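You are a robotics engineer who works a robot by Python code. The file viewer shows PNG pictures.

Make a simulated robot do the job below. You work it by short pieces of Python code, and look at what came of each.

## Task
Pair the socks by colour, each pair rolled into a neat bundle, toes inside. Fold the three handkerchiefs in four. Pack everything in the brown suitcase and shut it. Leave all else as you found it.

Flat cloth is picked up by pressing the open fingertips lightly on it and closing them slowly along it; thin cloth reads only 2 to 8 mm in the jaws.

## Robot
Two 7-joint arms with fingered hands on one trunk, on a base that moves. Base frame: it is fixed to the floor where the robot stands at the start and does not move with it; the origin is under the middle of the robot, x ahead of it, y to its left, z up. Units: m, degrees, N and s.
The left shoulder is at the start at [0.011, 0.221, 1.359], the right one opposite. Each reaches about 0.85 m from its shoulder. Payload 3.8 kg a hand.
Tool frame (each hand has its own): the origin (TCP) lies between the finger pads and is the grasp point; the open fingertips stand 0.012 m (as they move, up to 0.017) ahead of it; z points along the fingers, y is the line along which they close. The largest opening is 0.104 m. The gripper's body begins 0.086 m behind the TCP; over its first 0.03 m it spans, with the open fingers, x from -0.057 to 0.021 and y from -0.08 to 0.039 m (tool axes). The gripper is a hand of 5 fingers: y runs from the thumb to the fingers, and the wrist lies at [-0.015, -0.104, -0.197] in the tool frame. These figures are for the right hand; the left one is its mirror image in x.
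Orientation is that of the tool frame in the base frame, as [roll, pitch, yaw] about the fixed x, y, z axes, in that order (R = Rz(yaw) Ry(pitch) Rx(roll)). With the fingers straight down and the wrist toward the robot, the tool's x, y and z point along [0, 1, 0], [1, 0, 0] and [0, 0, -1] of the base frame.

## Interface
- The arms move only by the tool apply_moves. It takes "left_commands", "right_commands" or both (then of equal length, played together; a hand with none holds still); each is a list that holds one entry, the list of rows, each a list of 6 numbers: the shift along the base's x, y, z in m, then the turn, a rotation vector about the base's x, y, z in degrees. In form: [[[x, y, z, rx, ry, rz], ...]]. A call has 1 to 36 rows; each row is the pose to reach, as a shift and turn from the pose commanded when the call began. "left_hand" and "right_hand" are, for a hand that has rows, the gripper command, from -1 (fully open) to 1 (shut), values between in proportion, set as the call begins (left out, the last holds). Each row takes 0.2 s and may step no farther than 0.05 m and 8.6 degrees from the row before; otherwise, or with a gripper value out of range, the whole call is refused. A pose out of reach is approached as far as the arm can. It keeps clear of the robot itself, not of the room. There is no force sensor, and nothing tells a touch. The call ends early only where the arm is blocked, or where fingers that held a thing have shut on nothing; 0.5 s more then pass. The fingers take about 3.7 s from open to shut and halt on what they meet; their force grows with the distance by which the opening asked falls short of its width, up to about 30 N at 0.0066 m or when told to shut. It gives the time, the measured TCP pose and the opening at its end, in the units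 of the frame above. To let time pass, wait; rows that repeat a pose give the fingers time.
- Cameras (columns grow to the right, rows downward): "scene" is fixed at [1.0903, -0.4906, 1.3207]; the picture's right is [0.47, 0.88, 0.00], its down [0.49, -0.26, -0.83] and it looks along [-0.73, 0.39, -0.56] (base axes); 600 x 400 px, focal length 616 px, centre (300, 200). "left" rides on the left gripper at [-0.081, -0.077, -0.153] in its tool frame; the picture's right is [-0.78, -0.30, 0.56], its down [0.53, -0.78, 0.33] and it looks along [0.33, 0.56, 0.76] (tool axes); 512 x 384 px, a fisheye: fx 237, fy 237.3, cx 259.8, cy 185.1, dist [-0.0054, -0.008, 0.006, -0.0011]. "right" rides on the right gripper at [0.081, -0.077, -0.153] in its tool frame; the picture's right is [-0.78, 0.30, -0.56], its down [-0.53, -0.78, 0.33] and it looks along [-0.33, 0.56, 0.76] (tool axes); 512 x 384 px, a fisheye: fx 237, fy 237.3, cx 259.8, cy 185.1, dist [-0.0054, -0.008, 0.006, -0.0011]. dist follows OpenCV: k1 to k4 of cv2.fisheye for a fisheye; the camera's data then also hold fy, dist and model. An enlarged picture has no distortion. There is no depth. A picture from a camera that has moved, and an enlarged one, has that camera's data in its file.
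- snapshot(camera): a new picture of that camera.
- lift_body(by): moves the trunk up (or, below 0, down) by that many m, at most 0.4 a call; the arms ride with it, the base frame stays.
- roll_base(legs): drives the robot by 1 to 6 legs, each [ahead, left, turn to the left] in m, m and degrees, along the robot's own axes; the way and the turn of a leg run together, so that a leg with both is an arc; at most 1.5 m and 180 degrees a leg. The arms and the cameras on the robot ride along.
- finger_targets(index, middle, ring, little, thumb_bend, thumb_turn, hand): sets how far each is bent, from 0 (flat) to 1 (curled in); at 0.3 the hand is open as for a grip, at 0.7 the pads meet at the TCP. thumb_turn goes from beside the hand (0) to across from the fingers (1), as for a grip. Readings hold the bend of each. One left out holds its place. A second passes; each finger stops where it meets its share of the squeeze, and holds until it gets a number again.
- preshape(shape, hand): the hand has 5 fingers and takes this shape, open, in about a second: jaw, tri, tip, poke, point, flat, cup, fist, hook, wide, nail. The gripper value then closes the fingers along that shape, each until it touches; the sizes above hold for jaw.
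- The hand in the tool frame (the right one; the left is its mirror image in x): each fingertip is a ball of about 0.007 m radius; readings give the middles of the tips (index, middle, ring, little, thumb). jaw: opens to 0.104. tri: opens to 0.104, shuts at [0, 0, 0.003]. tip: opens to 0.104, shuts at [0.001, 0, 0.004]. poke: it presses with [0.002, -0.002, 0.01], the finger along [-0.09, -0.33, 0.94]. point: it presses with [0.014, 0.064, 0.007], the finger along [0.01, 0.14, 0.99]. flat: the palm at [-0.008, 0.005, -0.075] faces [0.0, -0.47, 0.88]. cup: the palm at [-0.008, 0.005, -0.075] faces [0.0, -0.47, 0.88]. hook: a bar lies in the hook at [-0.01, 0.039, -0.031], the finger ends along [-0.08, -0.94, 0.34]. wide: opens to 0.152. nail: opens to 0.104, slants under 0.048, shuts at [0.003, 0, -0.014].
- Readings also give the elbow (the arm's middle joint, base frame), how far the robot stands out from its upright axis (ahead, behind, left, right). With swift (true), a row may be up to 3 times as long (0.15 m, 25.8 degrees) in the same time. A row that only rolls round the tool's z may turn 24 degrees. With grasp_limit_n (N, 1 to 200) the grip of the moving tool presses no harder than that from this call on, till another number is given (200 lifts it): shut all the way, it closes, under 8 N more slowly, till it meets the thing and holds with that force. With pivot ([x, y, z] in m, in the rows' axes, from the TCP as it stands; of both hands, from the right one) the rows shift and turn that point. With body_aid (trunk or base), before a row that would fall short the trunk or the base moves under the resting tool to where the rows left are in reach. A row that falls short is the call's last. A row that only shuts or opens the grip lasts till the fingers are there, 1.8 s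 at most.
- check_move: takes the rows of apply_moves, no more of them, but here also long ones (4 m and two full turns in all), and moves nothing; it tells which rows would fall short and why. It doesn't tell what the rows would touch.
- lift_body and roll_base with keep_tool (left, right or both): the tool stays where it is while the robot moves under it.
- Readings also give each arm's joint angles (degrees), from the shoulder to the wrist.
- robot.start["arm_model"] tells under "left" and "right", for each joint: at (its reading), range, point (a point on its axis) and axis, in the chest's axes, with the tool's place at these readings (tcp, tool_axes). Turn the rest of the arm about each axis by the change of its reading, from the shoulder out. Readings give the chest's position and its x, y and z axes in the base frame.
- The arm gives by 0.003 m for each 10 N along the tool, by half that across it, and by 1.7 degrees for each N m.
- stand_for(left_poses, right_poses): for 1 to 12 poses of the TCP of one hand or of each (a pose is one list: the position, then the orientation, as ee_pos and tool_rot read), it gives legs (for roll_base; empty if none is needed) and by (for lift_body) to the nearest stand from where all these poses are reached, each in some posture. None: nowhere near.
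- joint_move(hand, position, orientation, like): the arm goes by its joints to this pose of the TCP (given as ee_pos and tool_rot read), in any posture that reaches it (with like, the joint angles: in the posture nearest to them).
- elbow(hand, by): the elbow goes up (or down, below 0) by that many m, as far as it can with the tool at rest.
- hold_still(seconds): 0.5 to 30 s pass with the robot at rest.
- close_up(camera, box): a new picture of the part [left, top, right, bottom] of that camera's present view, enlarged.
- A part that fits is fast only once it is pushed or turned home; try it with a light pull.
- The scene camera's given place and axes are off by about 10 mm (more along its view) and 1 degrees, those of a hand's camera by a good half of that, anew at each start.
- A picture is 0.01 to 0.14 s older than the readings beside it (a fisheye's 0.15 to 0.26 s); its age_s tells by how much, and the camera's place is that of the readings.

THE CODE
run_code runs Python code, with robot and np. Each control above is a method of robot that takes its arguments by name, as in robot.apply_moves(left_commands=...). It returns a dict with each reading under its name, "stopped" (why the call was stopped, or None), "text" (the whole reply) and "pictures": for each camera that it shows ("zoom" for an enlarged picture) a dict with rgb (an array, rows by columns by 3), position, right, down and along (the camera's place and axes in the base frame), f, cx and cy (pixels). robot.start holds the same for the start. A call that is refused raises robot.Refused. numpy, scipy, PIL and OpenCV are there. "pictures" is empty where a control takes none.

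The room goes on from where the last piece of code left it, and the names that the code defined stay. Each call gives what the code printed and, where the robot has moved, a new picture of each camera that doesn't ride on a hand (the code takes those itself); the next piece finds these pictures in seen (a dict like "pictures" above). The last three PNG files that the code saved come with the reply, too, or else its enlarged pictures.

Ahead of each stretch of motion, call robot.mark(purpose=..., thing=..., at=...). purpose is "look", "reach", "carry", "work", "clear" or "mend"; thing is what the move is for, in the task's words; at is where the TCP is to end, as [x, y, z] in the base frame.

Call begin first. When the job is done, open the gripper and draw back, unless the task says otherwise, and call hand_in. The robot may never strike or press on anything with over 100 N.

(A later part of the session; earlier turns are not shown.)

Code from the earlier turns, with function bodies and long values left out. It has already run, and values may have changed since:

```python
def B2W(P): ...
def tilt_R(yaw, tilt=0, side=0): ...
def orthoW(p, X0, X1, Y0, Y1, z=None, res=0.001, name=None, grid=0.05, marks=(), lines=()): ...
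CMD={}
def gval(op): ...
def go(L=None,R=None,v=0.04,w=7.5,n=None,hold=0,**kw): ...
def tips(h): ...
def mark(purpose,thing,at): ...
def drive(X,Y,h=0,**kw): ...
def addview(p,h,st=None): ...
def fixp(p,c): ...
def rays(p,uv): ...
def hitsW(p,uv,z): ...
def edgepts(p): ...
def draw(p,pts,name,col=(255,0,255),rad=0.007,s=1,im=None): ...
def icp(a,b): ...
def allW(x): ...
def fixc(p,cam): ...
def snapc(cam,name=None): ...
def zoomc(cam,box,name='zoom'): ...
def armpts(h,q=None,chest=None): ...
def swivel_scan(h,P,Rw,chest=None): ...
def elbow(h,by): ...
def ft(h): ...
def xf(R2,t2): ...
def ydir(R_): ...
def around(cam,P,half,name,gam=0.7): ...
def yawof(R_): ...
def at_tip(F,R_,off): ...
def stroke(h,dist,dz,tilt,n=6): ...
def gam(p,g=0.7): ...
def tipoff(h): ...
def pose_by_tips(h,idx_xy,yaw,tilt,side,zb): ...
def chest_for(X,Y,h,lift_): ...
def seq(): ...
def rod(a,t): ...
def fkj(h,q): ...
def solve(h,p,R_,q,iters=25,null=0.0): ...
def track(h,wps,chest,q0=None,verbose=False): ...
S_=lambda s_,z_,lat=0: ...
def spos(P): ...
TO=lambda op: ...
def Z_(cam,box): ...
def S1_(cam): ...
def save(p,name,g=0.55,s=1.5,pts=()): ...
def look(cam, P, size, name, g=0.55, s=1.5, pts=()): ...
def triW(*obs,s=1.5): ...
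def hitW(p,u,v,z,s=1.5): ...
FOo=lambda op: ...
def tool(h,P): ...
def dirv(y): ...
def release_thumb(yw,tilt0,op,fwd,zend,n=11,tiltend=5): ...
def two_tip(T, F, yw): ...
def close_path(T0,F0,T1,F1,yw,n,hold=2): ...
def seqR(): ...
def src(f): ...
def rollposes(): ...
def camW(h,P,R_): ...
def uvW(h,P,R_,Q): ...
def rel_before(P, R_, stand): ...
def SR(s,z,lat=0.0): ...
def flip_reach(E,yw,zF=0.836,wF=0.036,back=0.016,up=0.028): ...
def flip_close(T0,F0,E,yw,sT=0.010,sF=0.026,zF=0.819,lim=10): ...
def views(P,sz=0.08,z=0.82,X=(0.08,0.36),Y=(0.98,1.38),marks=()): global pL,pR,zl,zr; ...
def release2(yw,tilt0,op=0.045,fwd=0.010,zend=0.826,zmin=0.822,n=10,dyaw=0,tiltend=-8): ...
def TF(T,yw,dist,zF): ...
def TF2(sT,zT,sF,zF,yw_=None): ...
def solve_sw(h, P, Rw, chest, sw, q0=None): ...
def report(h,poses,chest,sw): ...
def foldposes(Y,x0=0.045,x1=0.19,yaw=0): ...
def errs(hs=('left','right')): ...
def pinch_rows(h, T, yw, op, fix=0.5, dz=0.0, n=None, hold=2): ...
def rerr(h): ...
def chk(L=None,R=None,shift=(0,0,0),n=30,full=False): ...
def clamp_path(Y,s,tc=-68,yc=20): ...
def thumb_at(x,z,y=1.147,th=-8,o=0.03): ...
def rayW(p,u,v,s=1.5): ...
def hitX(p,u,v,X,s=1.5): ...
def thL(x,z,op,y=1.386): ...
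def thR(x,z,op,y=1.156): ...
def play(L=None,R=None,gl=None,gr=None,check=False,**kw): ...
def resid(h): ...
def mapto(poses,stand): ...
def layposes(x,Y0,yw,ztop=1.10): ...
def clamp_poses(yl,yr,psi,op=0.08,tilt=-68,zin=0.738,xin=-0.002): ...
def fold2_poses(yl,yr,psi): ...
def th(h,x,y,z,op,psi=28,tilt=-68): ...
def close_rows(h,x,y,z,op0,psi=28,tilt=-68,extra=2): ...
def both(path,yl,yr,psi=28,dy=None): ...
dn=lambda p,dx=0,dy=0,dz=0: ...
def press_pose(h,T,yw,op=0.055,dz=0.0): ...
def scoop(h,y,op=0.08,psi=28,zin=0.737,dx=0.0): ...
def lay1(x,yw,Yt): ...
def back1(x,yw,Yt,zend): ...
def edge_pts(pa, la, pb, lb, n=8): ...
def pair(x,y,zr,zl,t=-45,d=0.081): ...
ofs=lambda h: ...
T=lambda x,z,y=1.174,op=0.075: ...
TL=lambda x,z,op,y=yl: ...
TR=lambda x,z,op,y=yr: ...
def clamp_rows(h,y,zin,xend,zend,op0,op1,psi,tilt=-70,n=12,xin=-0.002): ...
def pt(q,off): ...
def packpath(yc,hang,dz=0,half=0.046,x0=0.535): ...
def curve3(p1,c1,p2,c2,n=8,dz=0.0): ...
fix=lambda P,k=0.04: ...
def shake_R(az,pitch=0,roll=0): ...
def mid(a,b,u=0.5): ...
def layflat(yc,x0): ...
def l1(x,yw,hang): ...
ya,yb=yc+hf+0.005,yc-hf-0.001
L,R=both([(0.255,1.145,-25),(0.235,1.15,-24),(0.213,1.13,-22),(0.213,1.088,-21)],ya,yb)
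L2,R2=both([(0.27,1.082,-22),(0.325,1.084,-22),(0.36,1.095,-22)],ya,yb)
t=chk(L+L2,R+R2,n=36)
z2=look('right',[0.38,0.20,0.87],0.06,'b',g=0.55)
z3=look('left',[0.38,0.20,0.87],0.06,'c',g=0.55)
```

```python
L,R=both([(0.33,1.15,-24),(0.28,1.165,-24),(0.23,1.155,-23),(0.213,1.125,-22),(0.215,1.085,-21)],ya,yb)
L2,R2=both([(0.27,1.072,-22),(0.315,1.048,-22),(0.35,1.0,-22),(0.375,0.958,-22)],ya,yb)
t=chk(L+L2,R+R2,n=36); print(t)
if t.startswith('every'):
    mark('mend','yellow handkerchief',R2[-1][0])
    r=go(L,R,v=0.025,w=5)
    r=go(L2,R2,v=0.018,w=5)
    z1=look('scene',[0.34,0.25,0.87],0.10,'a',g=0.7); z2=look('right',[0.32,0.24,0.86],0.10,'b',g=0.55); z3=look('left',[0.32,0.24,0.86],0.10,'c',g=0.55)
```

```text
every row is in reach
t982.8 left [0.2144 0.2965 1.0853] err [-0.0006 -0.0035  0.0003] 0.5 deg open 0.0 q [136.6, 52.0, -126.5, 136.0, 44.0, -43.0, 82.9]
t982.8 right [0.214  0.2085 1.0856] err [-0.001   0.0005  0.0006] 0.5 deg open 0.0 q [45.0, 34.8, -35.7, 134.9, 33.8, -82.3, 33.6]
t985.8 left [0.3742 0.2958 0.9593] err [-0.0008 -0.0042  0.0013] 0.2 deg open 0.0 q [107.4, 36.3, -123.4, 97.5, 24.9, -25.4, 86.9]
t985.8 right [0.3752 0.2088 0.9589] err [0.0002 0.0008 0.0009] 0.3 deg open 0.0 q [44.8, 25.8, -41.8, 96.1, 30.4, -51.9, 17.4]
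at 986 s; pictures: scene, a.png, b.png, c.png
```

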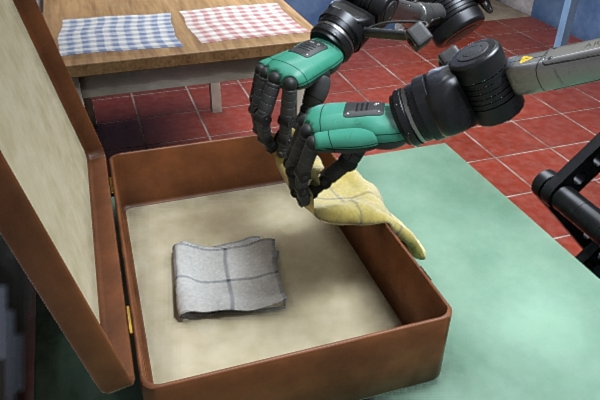

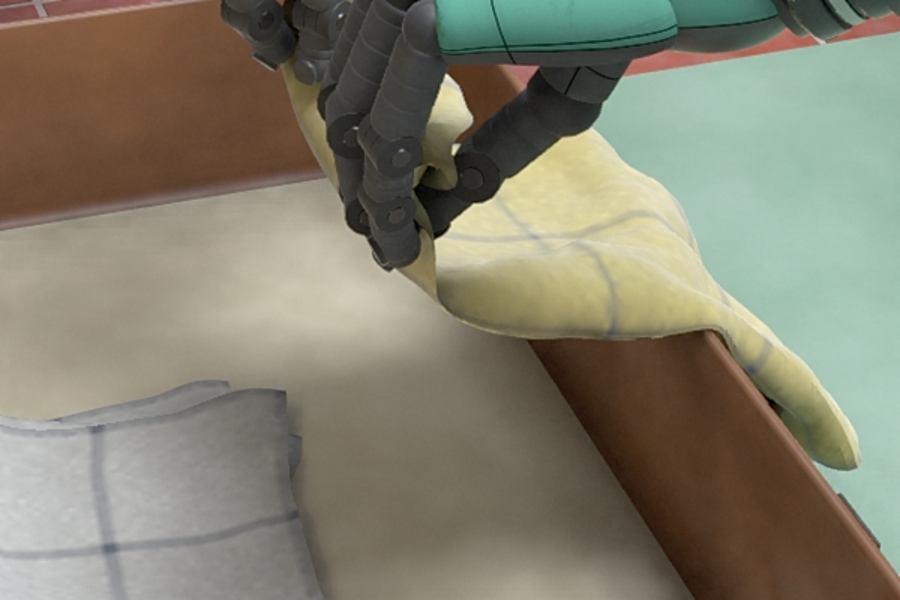

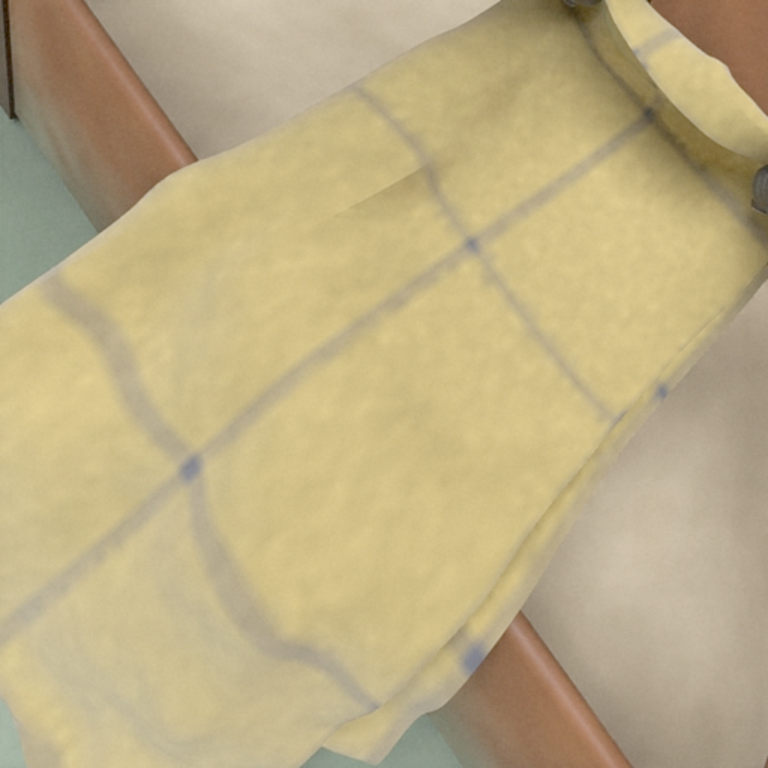

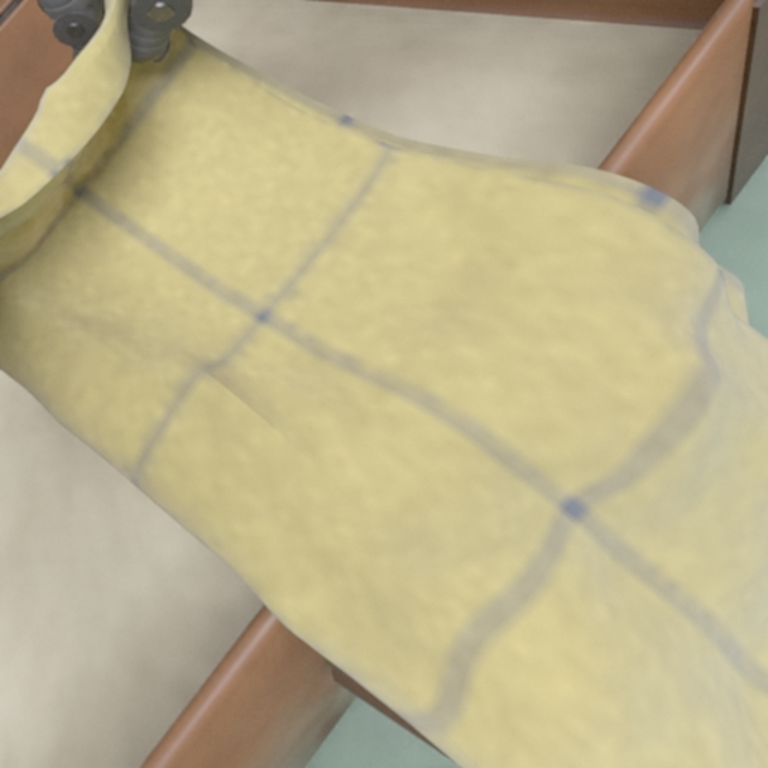

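```python
L2,R2=both([(0.41,0.92,-24),(0.455,0.90,-26),(0.505,0.905,-29),(0.533,0.93,-31),(0.540,0.945,-31)],ya,yb)
t=chk(L2,R2); print(t)
if t.startswith('every'):
    mark('work','yellow handkerchief',R2[-1][0])
    r=go(L2,R2,v=0.014,w=5)
    zs=look('scene',[0.46,0.25,0.85],0.11,'a',g=0.7); zr=look('right',[0.45,0.25,0.83],0.10,'b',g=0.55); zl=look('left',[0.45,0.25,0.83],0.10,'c',g=0.55)
```

```text
every row is in reach
t989.4 left [0.5397 0.2955 0.9453] err [-0.0003 -0.0045  0.0003] 0.5 deg open 0.0 q [90.9, 11.5, -120.6, 38.6, 19.4, 4.1, 92.5]
t989.4 right [0.5397 0.2092 0.9451] err [-0.0003  0.0012  0.0001] 0.5 deg open 0.0 q [68.0, 5.6, -46.3, 34.9, 66.5, -22.4, -25.9]
at 990 s; pictures: scene, a.png, b.png, c.png
```

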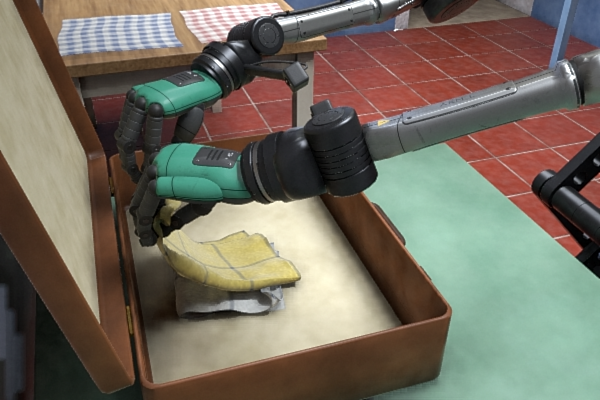

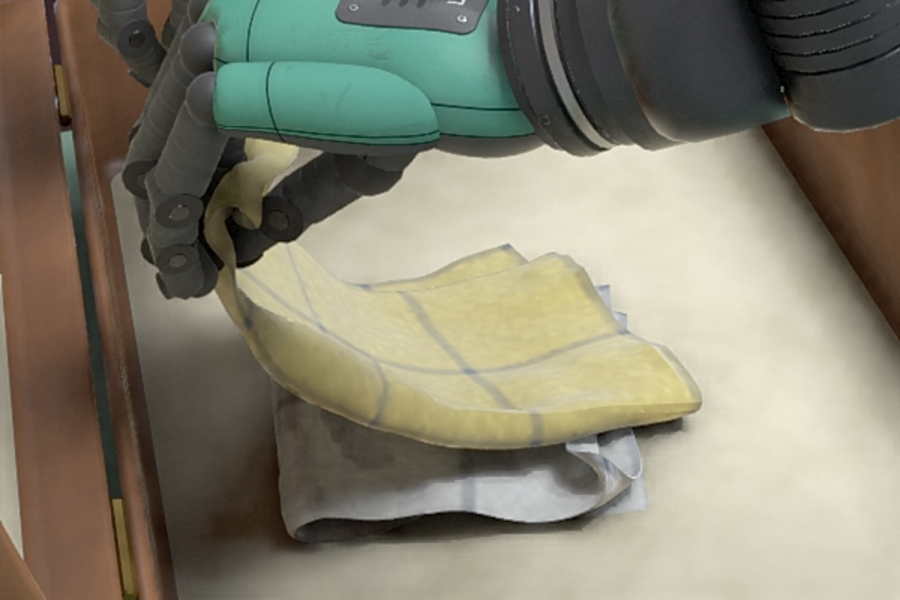

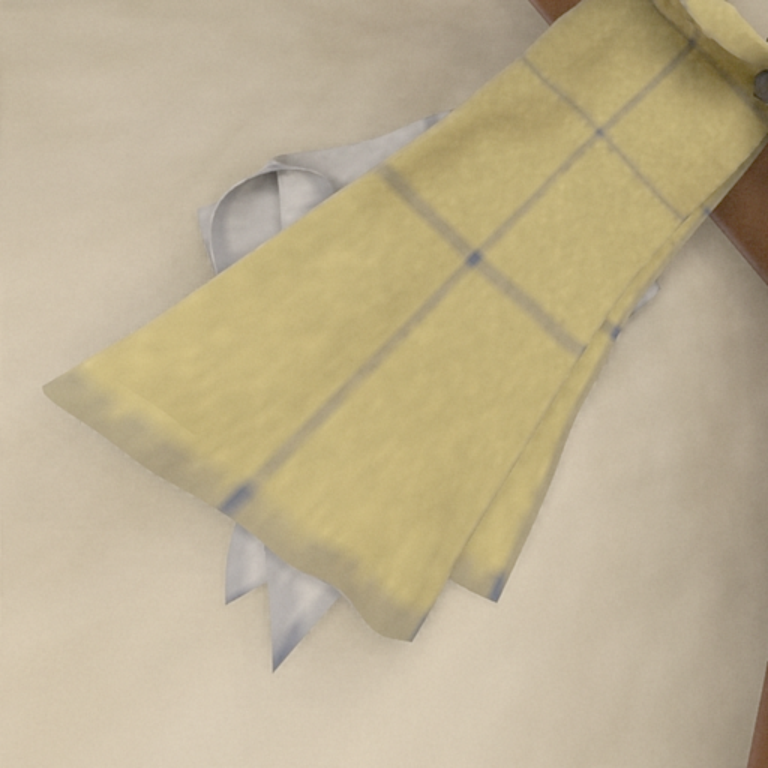

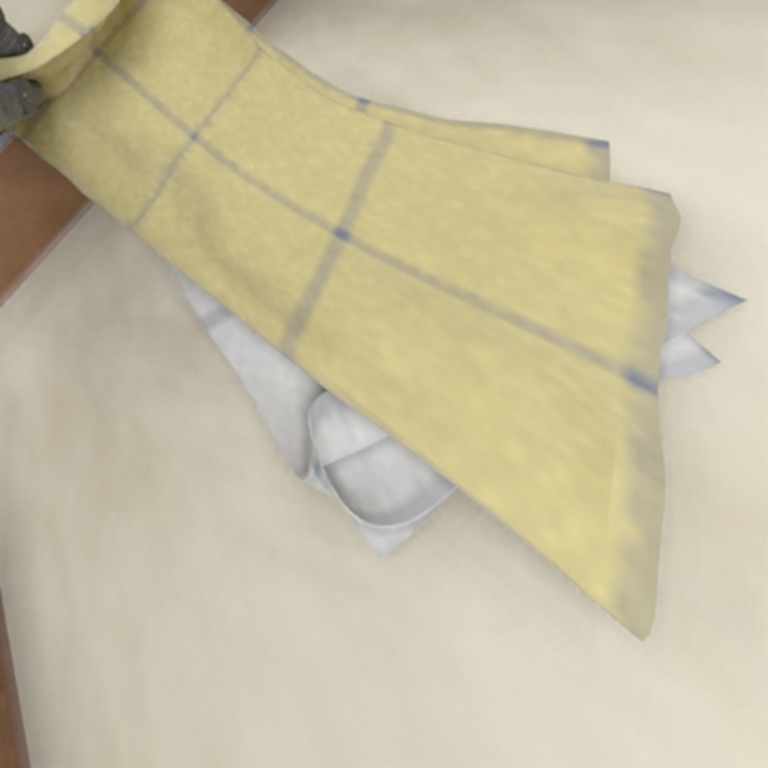

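```python
L,R=both([(0.49,0.965,-28),(0.41,0.995,-25),(0.345,1.03,-23),(0.325,1.08,-22),(0.31,1.165,-24)],ya,yb)
t=chk(L,R); print(t)
if t.startswith('every'):
    mark('mend','white handkerchief',R[-1][0])
    r=go(L,R,v=0.02,w=5)
    zs=look('scene',[0.46,0.25,0.82],0.10,'a',g=0.7)
```

```text
every row is in reach
t993.9 left [0.3096 0.2963 1.1655] err [-0.0004 -0.0037  0.0005] 0.4 deg open 0.0 q [140.6, 44.0, -124.9, 114.5, 65.7, -32.4, 64.2]
t993.9 right [0.3095 0.2082 1.1647] err [-0.0005  0.0002 -0.0003] 0.5 deg open 0.0 q [65.7, 31.5, -39.6, 113.3, 44.2, -76.8, 28.7]
at 994 s; pictures: scene, a.png
```

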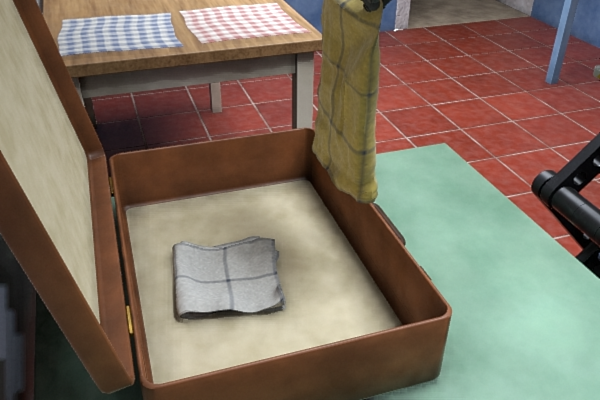

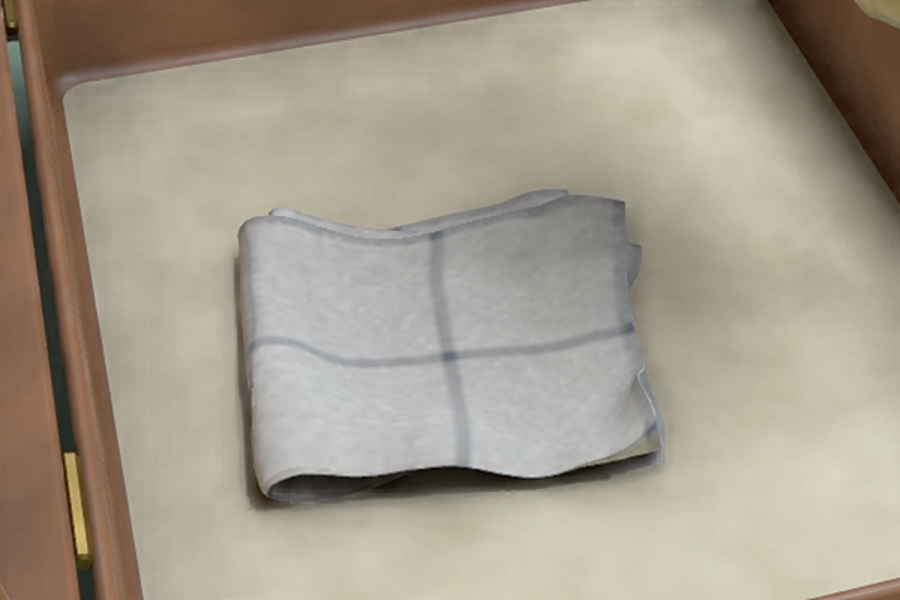

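```python
st=(-0.49,0.25,0)
ya,yb=0.298,0.206
L,R=both([(-0.03,1.14,-25),(-0.065,1.06,-27),(-0.065,0.972,-29),(-0.02,0.968,-30),(0.03,0.968,-31)],ya,yb)
t=chk(mapto(L,st),mapto(R,st)); print(t)
if t.startswith('every'):
    mark('work','yellow handkerchief',R[-1][0])
    r=drive(*st)
    r=go(L[:3],R[:3],v=0.025,w=5)
    r=go(L[3:],R[3:],v=0.014,w=5)
    zs=look('scene',[0.02,0.25,0.85],0.10,'a',g=0.7); zr=look('right',[-0.01,0.25,0.80],0.10,'b',g=0.55); zl=look('left',[-0.01,0.25,0.80],0.10,'c',g=0.55)
```

```text
every row is in reach
base [-0.4926  0.2548  0.    ]
t996.7 left [0.0531 0.3042 1.1654] err [0. 0. 0.] 0.0 deg open 0.0 q [140.6, 44.1, -124.9, 114.6, 65.6, -32.5, 64.3]
t996.7 right [0.0548 0.2162 1.165 ] err [0. 0. 0.] 0.0 deg open 0.0 q [65.6, 31.6, -39.5, 113.4, 44.1, -76.5, 28.6]
t999.5 left [-0.0665  0.2964  0.9726] err [-0.0015 -0.0016  0.0006] 0.3 deg open 0.0 q [105.6, 54.3, -125.6, 139.4, -2.5, -53.2, 100.5]
t999.5 right [-0.0661  0.2075  0.9735] err [-0.0011  0.0015  0.0015] 0.2 deg open 0.0 q [25.4, 50.3, -46.4, 139.5, 7.2, -55.2, 47.3]
t1001.5 left [0.0295 0.2966 0.9687] err [-0.0005 -0.0014  0.0007] 0.3 deg open 0.0 q [104.3, 48.1, -122.3, 121.0, -2.0, -40.6, 102.9]
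t1001.5 right [0.0288 0.2078 0.9687] err [-0.0012  0.0018  0.0007] 0.4 deg open 0.0 q [35.5, 43.3, -47.3, 121.1, 15.3, -46.3, 40.1]
at 1002 s; pictures: scene, a.png, b.png, c.png
```

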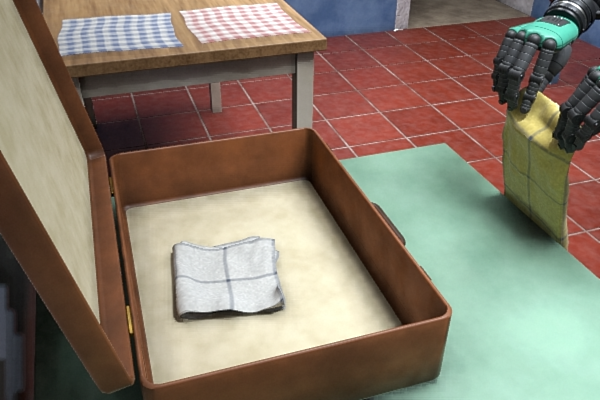

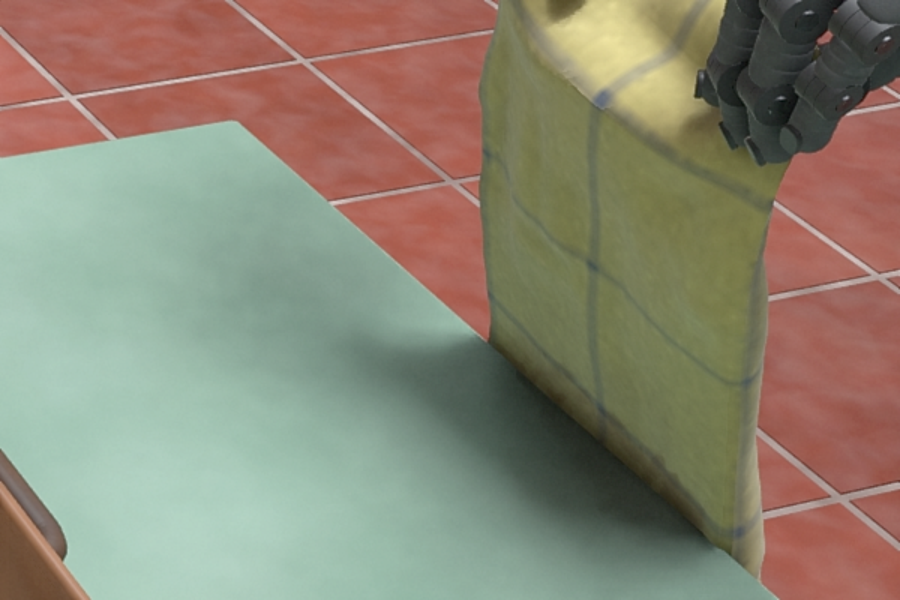

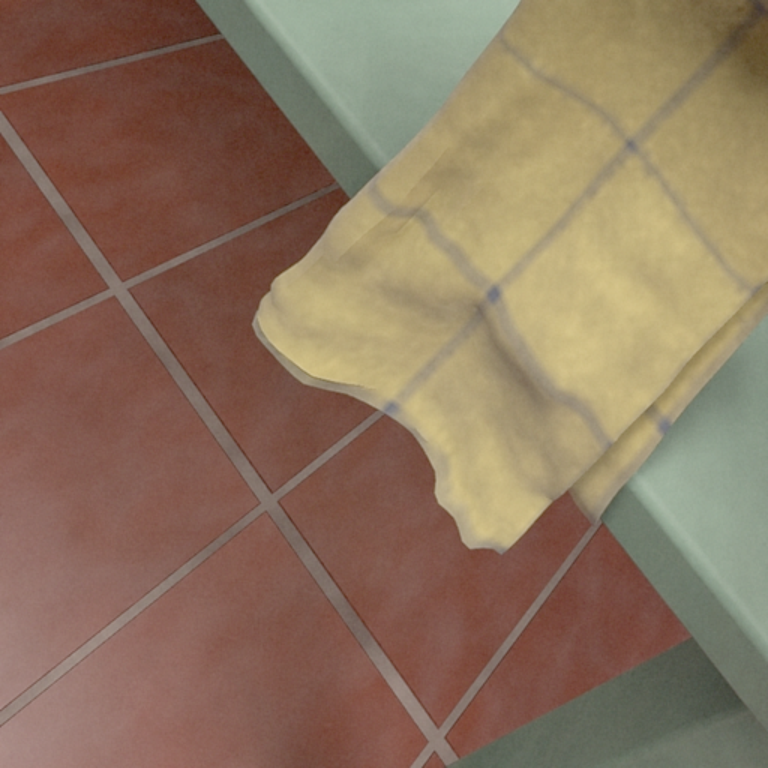

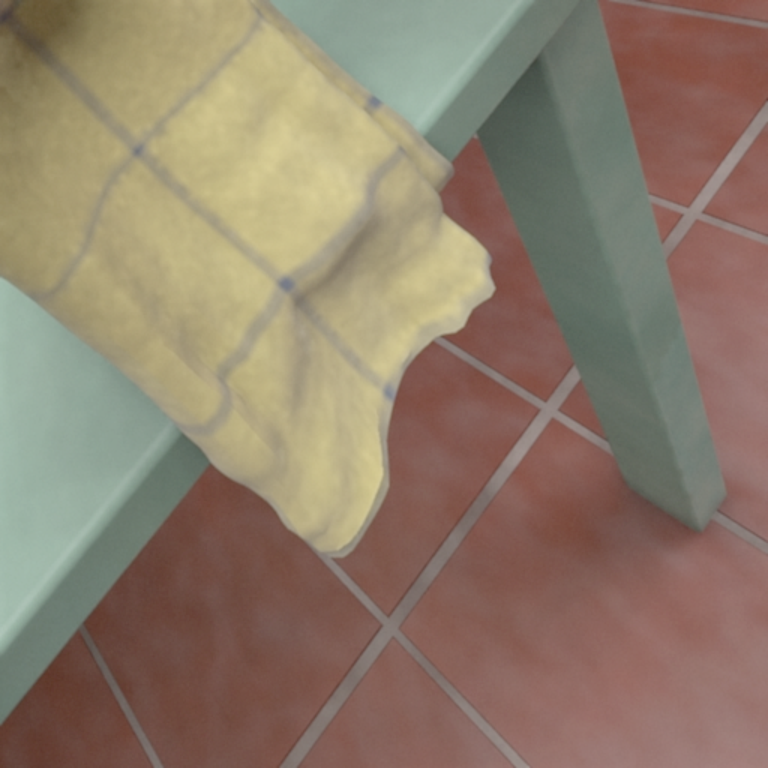

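```python
L,R=both([(0.072,0.961,-31),(0.093,0.938,-30),(0.092,0.905,-30)],ya+0.002,yb-0.002)
t=chk(L,R); print(t)
if t.startswith('every'):
    r=go(L,R,v=0.012,w=5)
    pL=S1_('left'); pR=S1_('right')
    orthoW(gam(pL,0.55),-0.08,0.16,0.13,0.37,z=0.806,res=0.0004,name='a',grid=0.02)
    orthoW(gam(pR,0.55),-0.08,0.16,0.13,0.37,z=0.806,res=0.0004,name='b',grid=0.02)
    zs=look('scene',[0.04,0.25,0.84],0.10,'c',g=0.7)
```

```text
every row is in reach
t1004.1 left [0.0913 0.2963 0.9069] err [-0.0007 -0.0037  0.0019] 0.5 deg open 0.0 q [92.3, 40.7, -117.6, 101.7, -10.2, -32.4, 107.4]
t1004.1 right [0.0909 0.2069 0.9065] err [-0.0011  0.0029  0.0015] 0.3 deg open 0.0 q [38.7, 36.4, -51.1, 101.7, 15.9, -34.5, 35.7]
at 1004 s; pictures: scene, a.png, b.png, c.png
```

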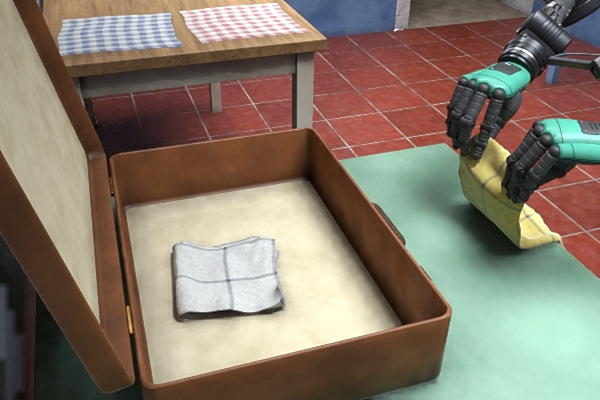

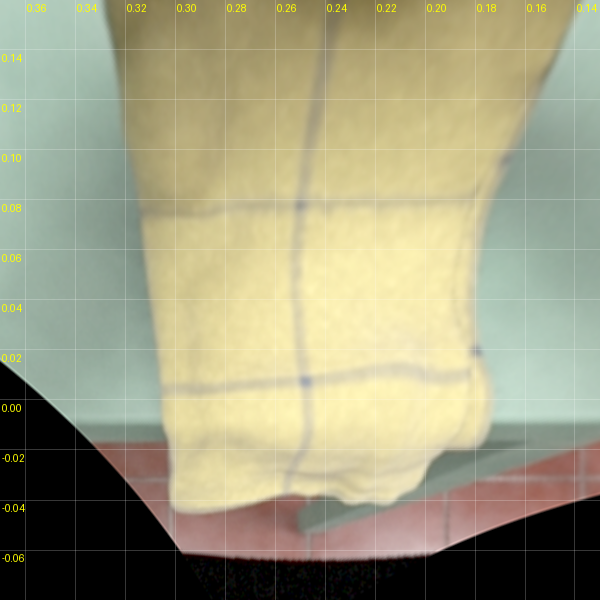

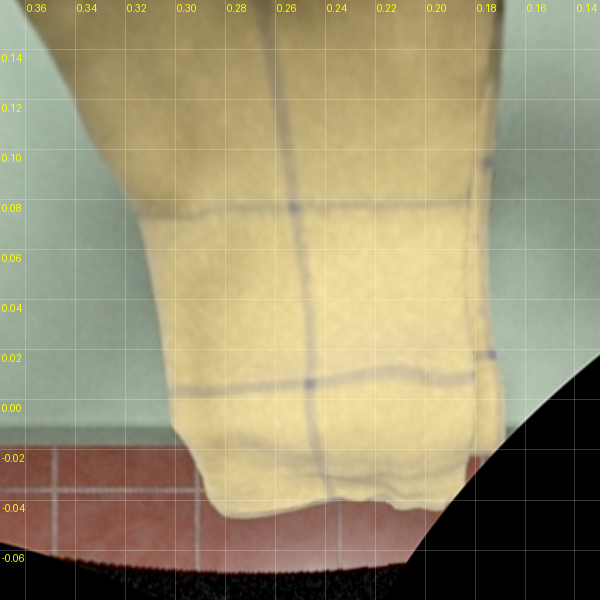

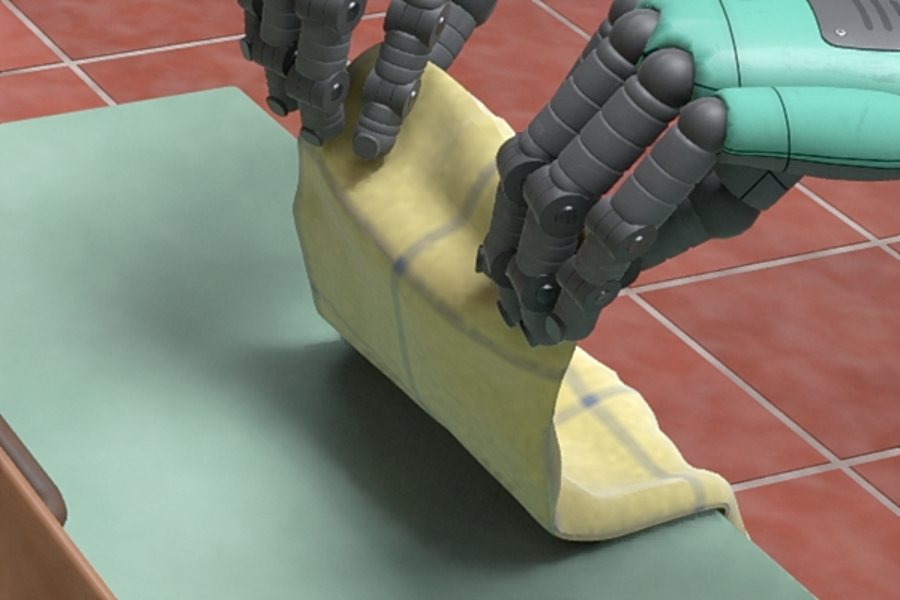

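```python
L,R=both([(0.05,0.897,-34),(0.008,0.870,-43),(-0.020,0.834,-52)],ya-0.003,yb-0.007)
t=chk(L,R); print(t)
if t.startswith('every'):
    mark('work','yellow handkerchief',R[-1][0])
    r=go(L,R,v=0.012,w=5)
    zl=look('left',[-0.02,0.235,0.80],0.085,'a',g=0.5); zr=look('right',[-0.02,0.255,0.80],0.085,'b',g=0.5); zs=look('scene',[0.02,0.25,0.82],0.09,'c',g=0.7)
```

```text
every row is in reach
t1007.3 left [-0.0211  0.292   0.8351] err [-0.0011 -0.003   0.0011] 0.5 deg open 0.0 q [65.6, 44.0, -118.0, 105.8, -64.2, -60.1, 132.3]
t1007.3 right [-0.0207  0.2009  0.8346] err [-0.0007  0.0019  0.0006] 0.2 deg open 0.0 q [-9.6, 18.2, -21.8, 106.2, -30.0, 4.3, 40.7]
at 1007 s; pictures: scene, a.png, b.png, c.png
```

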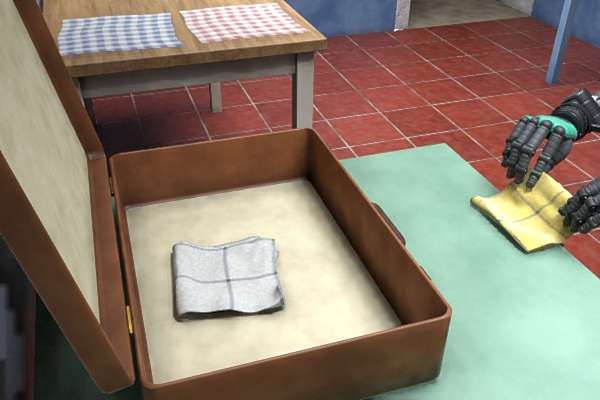

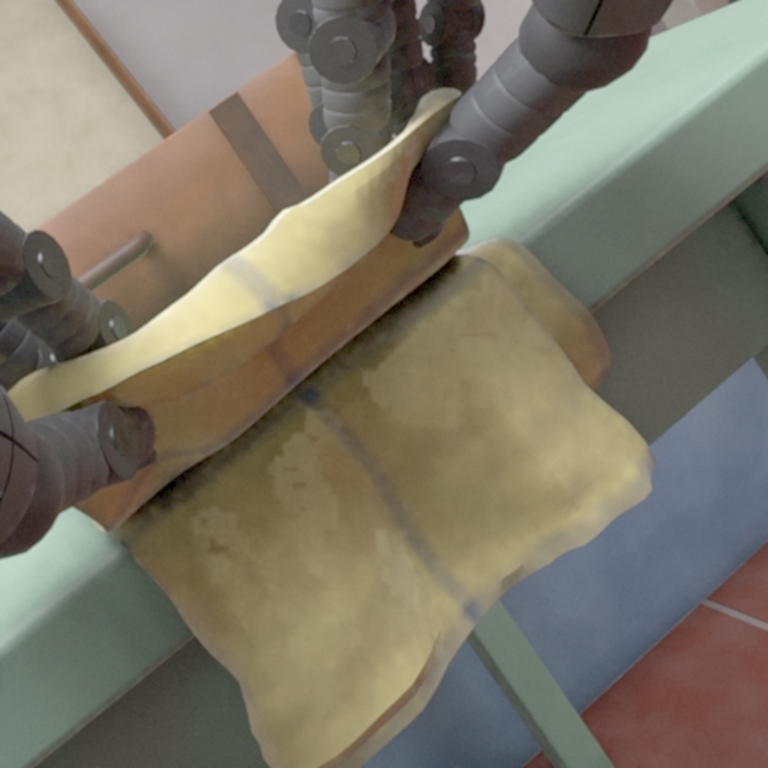

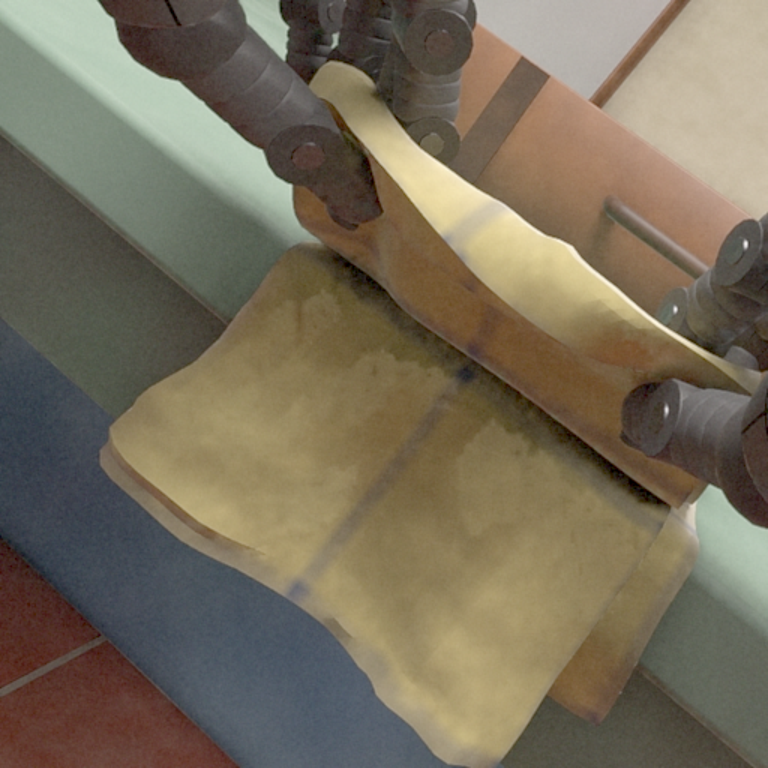

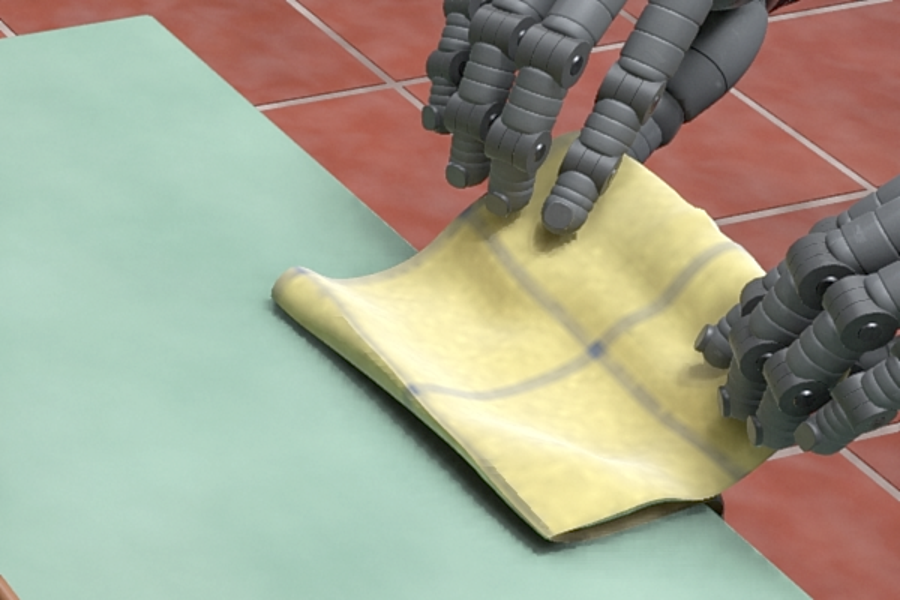

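```python
print('low node',triW((zl,310,396),(zr,466,374)),'low hem',triW((zl,470,608),(zr,296,590)),'top hem',triW((zl,272,302),(zr,450,241)),'outer corner',triW((zl,603,383),(zr,597,722)),'top node',hitW(zs,597,350,0.82))
y=yb-0.007
R=[(np.array([-0.024,y,0.837]),tilt_R(28,-53))]
R2=[(np.array([-0.05,y-0.008,0.832]),tilt_R(28,-54)),(np.array([-0.078,y-0.018,0.826]),tilt_R(28,-58)),(np.array([-0.092,y-0.02,0.815]),tilt_R(28,-64))]
t=chk(None,R+R2); print(t)
if t.startswith('every'):
    mark('clear','yellow handkerchief',R2[-1][0])
    r=play(None,R*2,gr=gval(0.026))
    r=go(None,R2,v=0.012)
    zl=look('left',[-0.025,0.215,0.79],0.065,'a',g=0.5); zr=look('right',[-0.025,0.225,0.79],0.075,'b',g=0.5); zs=look('scene',[0.02,0.25,0.82],0.09,'c',g=0.7)
```

```text
low node (array([-0.0101,  0.2461,  0.8   ]), array([0.0014, 0.0014])) low hem (array([-0.0226,  0.2465,  0.7347]), array([0.0004, 0.0004])) top hem (array([-0.0537,  0.2542,  0.8355]), array([0.0013, 0.0013])) outer corner (array([0.0042, 0.1638, 0.7427]), array([0.0012, 0.0012])) top node [0.0178 0.2767 0.82  ]
every row is in reach
t1008.4 right [-0.0248  0.1986  0.8377] err [-0.0008 -0.0004  0.0007] 0.3 deg open 0.0252 q [-10.8, 18.0, -21.0, 107.0, -30.2, 5.3, 40.2]
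t1010.5 right [-0.0931  0.1789  0.8153] err [-0.0011 -0.0001  0.0003] 0.1 deg open 0.0275 q [-25.2, 5.7, -8.9, 102.3, -31.8, 33.8, 31.1]
at 1011 s; pictures: scene, a.png, b.png, c.png
```

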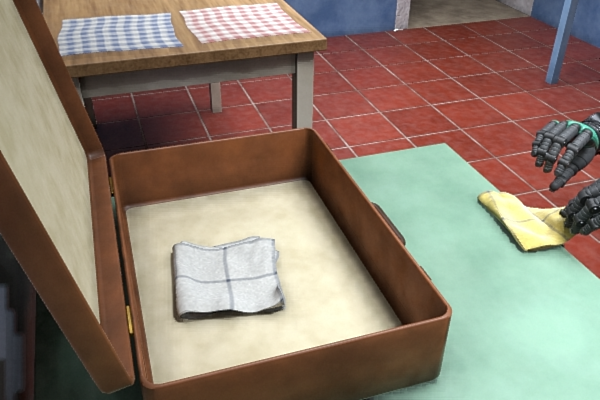

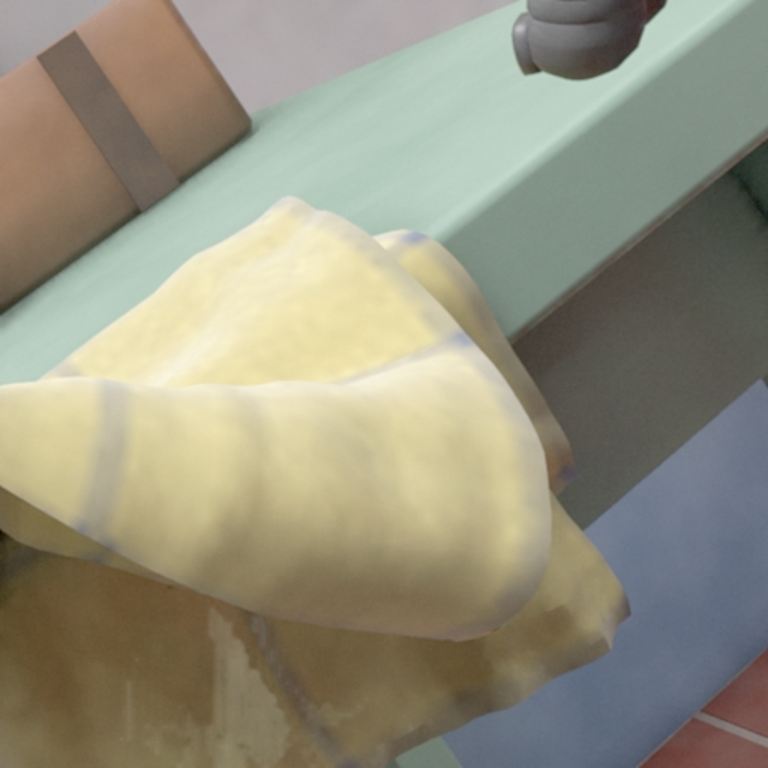

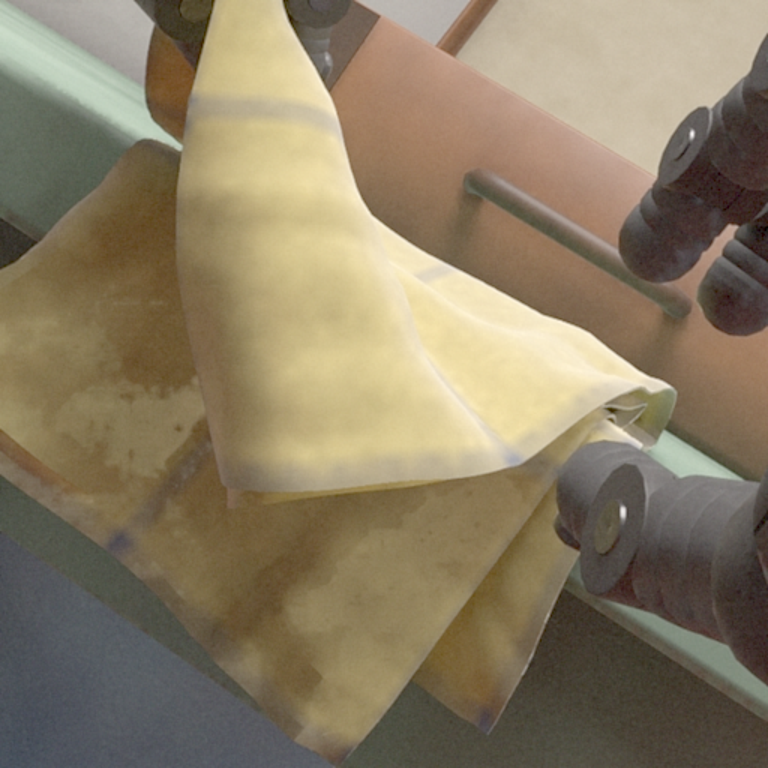

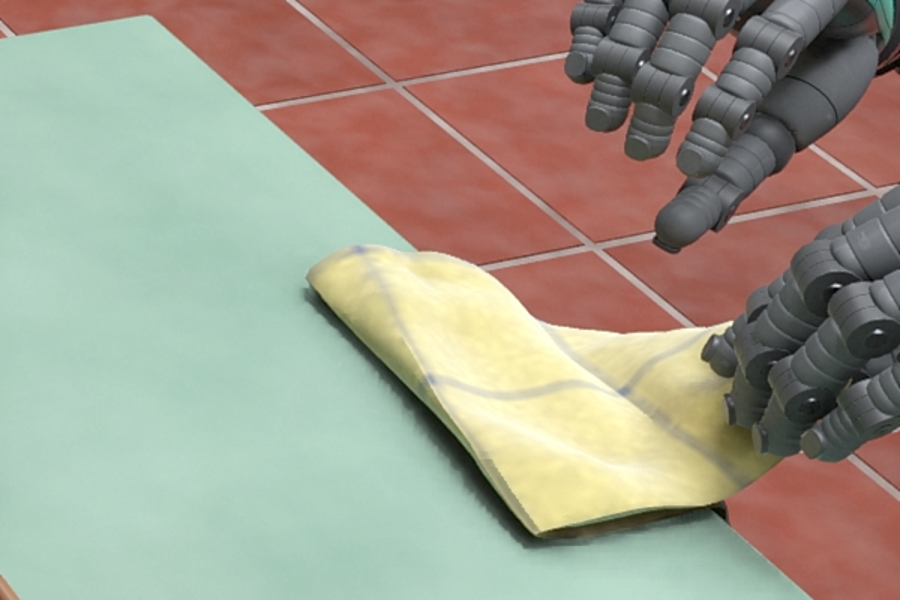

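```python
for nm,a,b in [('top side node',(460,340),(512,460)),('top corner',(460,640),(228,490)),('low inner corner',(630,612),(337,768)),('low outer corner',(570,478),(489,732)),('low hem mid',(345,765),(118,545)),('top hem mid',(85,528),(192,103)),('crease open end',(292,197),(670,392))]:
    print(nm,triW((zl,*a),(zr,*b)))
print('outer side node',hitW(zl,415,238,0.803))
for nm,u,v in [('crease L',538,535),('crease mid',430,380),('crease R',358,248),('top node',625,391)]: print(nm,hitW(zs,u,v,0.812))
print('edge',hitW(zs,722,510,0.80),hitW(zs,415,250,0.80))
print(triW((zr,670,392),(zs,340,252)),triW((zr,430,272),(zs,430,380)))
```

```text
top side node (array([-0.0283,  0.1961,  0.7857]), array([0.0015, 0.0015]))
top corner (array([-0.0476,  0.2378,  0.7552]), array([0.0019, 0.0019]))
low inner corner (array([-0.0223,  0.1948,  0.7176]), array([0.0008, 0.0008]))
low outer corner (array([0.0031, 0.1731, 0.7307]), array([0.0017, 0.0017]))
low hem mid (array([-0.0167,  0.2592,  0.7275]), array([0.0002, 0.0002]))
top hem mid (array([-0.0603,  0.2809,  0.8134]), array([0.0015, 0.0015]))
crease open end (array([0.03  , 0.1762, 0.8135]), array([0.0012, 0.0012]))
outer side node [-0.0221  0.1886  0.803 ]
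crease L [0.0798 0.3368 0.812 ]
crease mid [0.0651 0.2646 0.812 ]
crease R [0.0448 0.1962 0.812 ]
top node [0.0144 0.2879 0.812 ]
edge [0.012  0.3321 0.8   ] [0.0158 0.1878 0.8   ]
(array([0.0426, 0.1806, 0.8088]), array([0.0072, 0.0072])) (array([0.0577, 0.2531, 0.806 ]), array([0.0031, 0.0031]))
at 1011 s; pictures: none, as the robot has not moved
```

```python
off=ofs('right'); Rp=tilt_R(15,4)
app=[(np.array([-0.07,0.175,0.86]),tilt_R(24,-38)),at_tip([0.004,0.205,0.845],Rp,off),at_tip([0.008,0.212,0.822],Rp,off)]
dwn=[at_tip([0.008,0.212,0.8035],Rp,off)]; sl=[at_tip([0.060,0.212,0.8035],Rp,off)]
Ls=[(CMD['left'][0]+np.array([0.030,0.003,-0.004]),tilt_R(-28,-48))]
t=chk([CMD['left']]*4+Ls,app+dwn+sl); print(t)
if t.startswith('every'):
    mark('mend','yellow handkerchief',sl[0][0])
    r=go(None,app,v=0.03,w=7); r=go(None,dwn,v=0.006); errs(('right',))
    if resid('right')[0]<0.005:
        r=go(Ls,sl,v=0.008); errs(('right',))
    pR=S1_('right'); orthoW(gam(pR,0.55),-0.08,0.16,0.13,0.37,z=0.808,res=0.0004,name='a',grid=0.02)
    zl=look('left',[-0.01,0.23,0.80],0.08,'b',g=0.5); zs=look('scene',[0.03,0.25,0.82],0.09,'c',g=0.7)
```

```text
every row is in reach
t1013.7 right [-0.0121  0.2095  0.8277] err [-0.0006  0.0001  0.0006] 0.1 deg open 0.0275 q [28.8, 20.2, -42.2, 104.2, 15.0, -79.0, 30.8]
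t1014.8 right [-0.0113  0.2097  0.8098] err [0.0002 0.0004 0.0012] 0.2 deg open 0.0275 q [27.7, 20.1, -42.8, 102.3, 14.0, -76.1, 30.9]
right z cmd 0.8086 meas 0.8098 tips z [0.8048 0.8054 0.8084 0.8195 0.8077] tool [[0.0065, 0.0201, 0.0037], [-0.0111, 0.0202, 0.0031], [-0.0005, -0.0212, 0.0035]]
t1016.9 left [0.0094 0.2975 0.8306] err [-0.0006 -0.0005  0.0006] 0.1 deg open 0.0 q [67.8, 43.4, -116.1, 102.6, -58.7, -53.6, 131.5]
t1016.9 right [0.0403 0.2094 0.8102] err [-0.0002  0.      0.0016] 0.3 deg open 0.0255 q [34.5, 15.9, -41.6, 90.2, 16.6, -72.6, 26.6]
right z cmd 0.8086 meas 0.8102 tips z [0.8037 0.8054 0.8089 0.82   0.8081] tool [[0.0075, 0.0207, 0.0051], [-0.0104, 0.0196, 0.0035], [-0.0005, -0.0212, 0.0035]]
at 1017 s; pictures: scene, a.png, b.png, c.png
```

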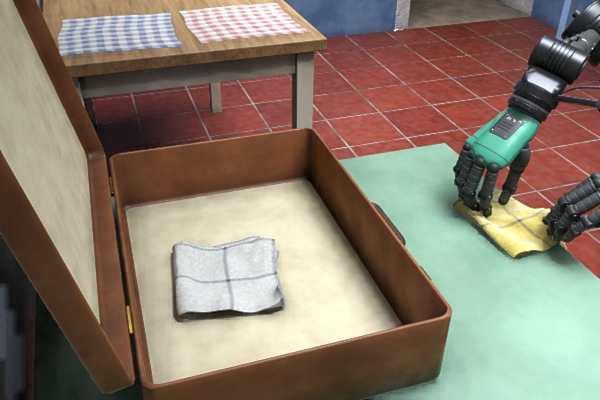

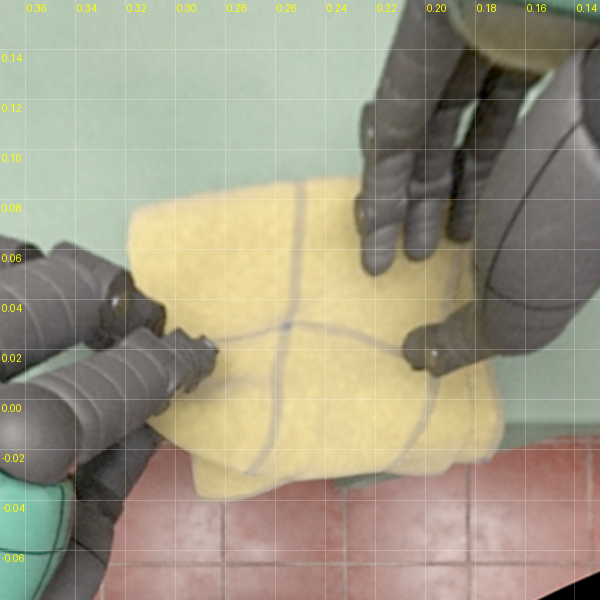

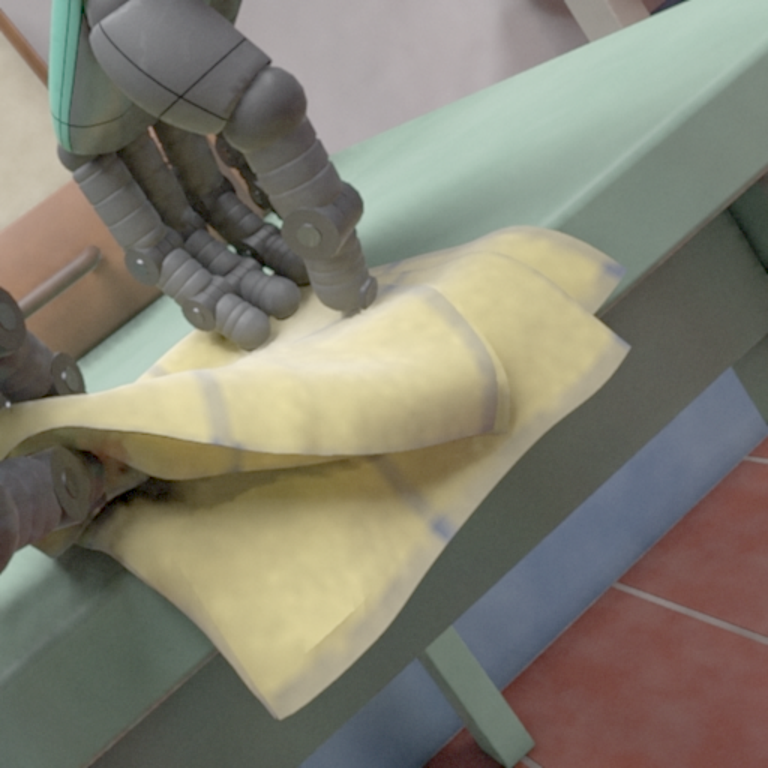

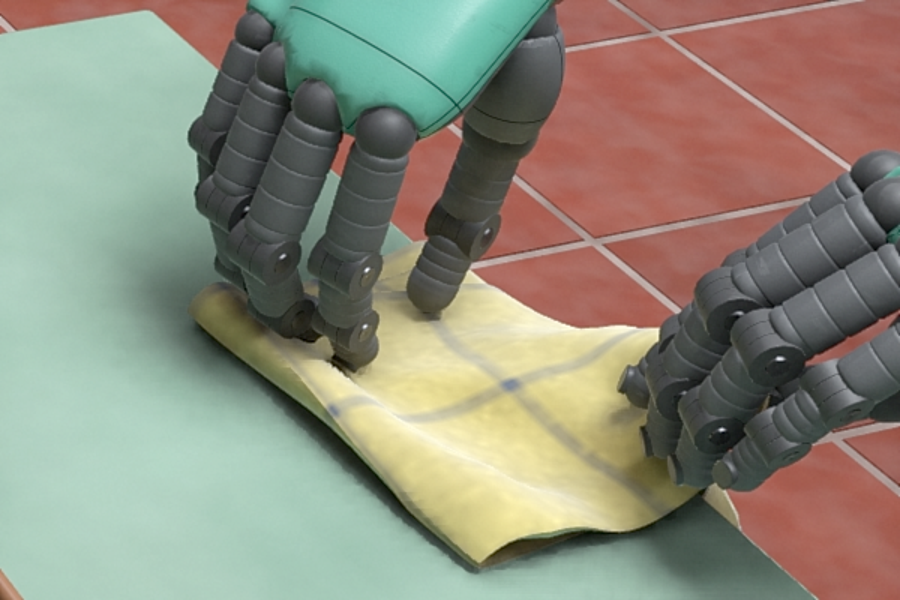

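```python
zr=look('right',[-0.01,0.24,0.80],0.08,'a',g=0.5)
print(B2W(zl['position']),B2W(zr['position']))
for nm,u,v in [('top corner',497,433),('low inner corner',631,347),('low outer corner',622,272),('low mid',445,528),('top mid',220,443),('low crease corner',280,718)]:
    print(nm,[hitX(zl,u,v,x).tolist() for x in (-0.03,-0.04,-0.05)])
```

```text
[-0.1712  0.3049  0.872 ] [-0.0461  0.2722  0.9719]
top corner [[-0.03, 0.2195, 0.7775], [-0.04, 0.2256, 0.7842], [-0.05, 0.2316, 0.7909]]
low inner corner [[-0.03, 0.18, 0.7715], [-0.04, 0.1888, 0.7786], [-0.05, 0.1977, 0.7857]]
low outer corner [[-0.03, 0.1716, 0.7868], [-0.04, 0.181, 0.7929], [-0.05, 0.1904, 0.7989]]
low mid [[-0.03, 0.2423, 0.7689], [-0.04, 0.2467, 0.7762], [-0.05, 0.2511, 0.7835]]
top mid [[-0.03, 0.272, 0.8165], [-0.04, 0.2743, 0.8205], [-0.05, 0.2766, 0.8244]]
low crease corner [[-0.03, 0.2963, 0.7619], [-0.04, 0.2969, 0.7697], [-0.05, 0.2975, 0.7775]]
at 1017 s; pictures: a.png
```

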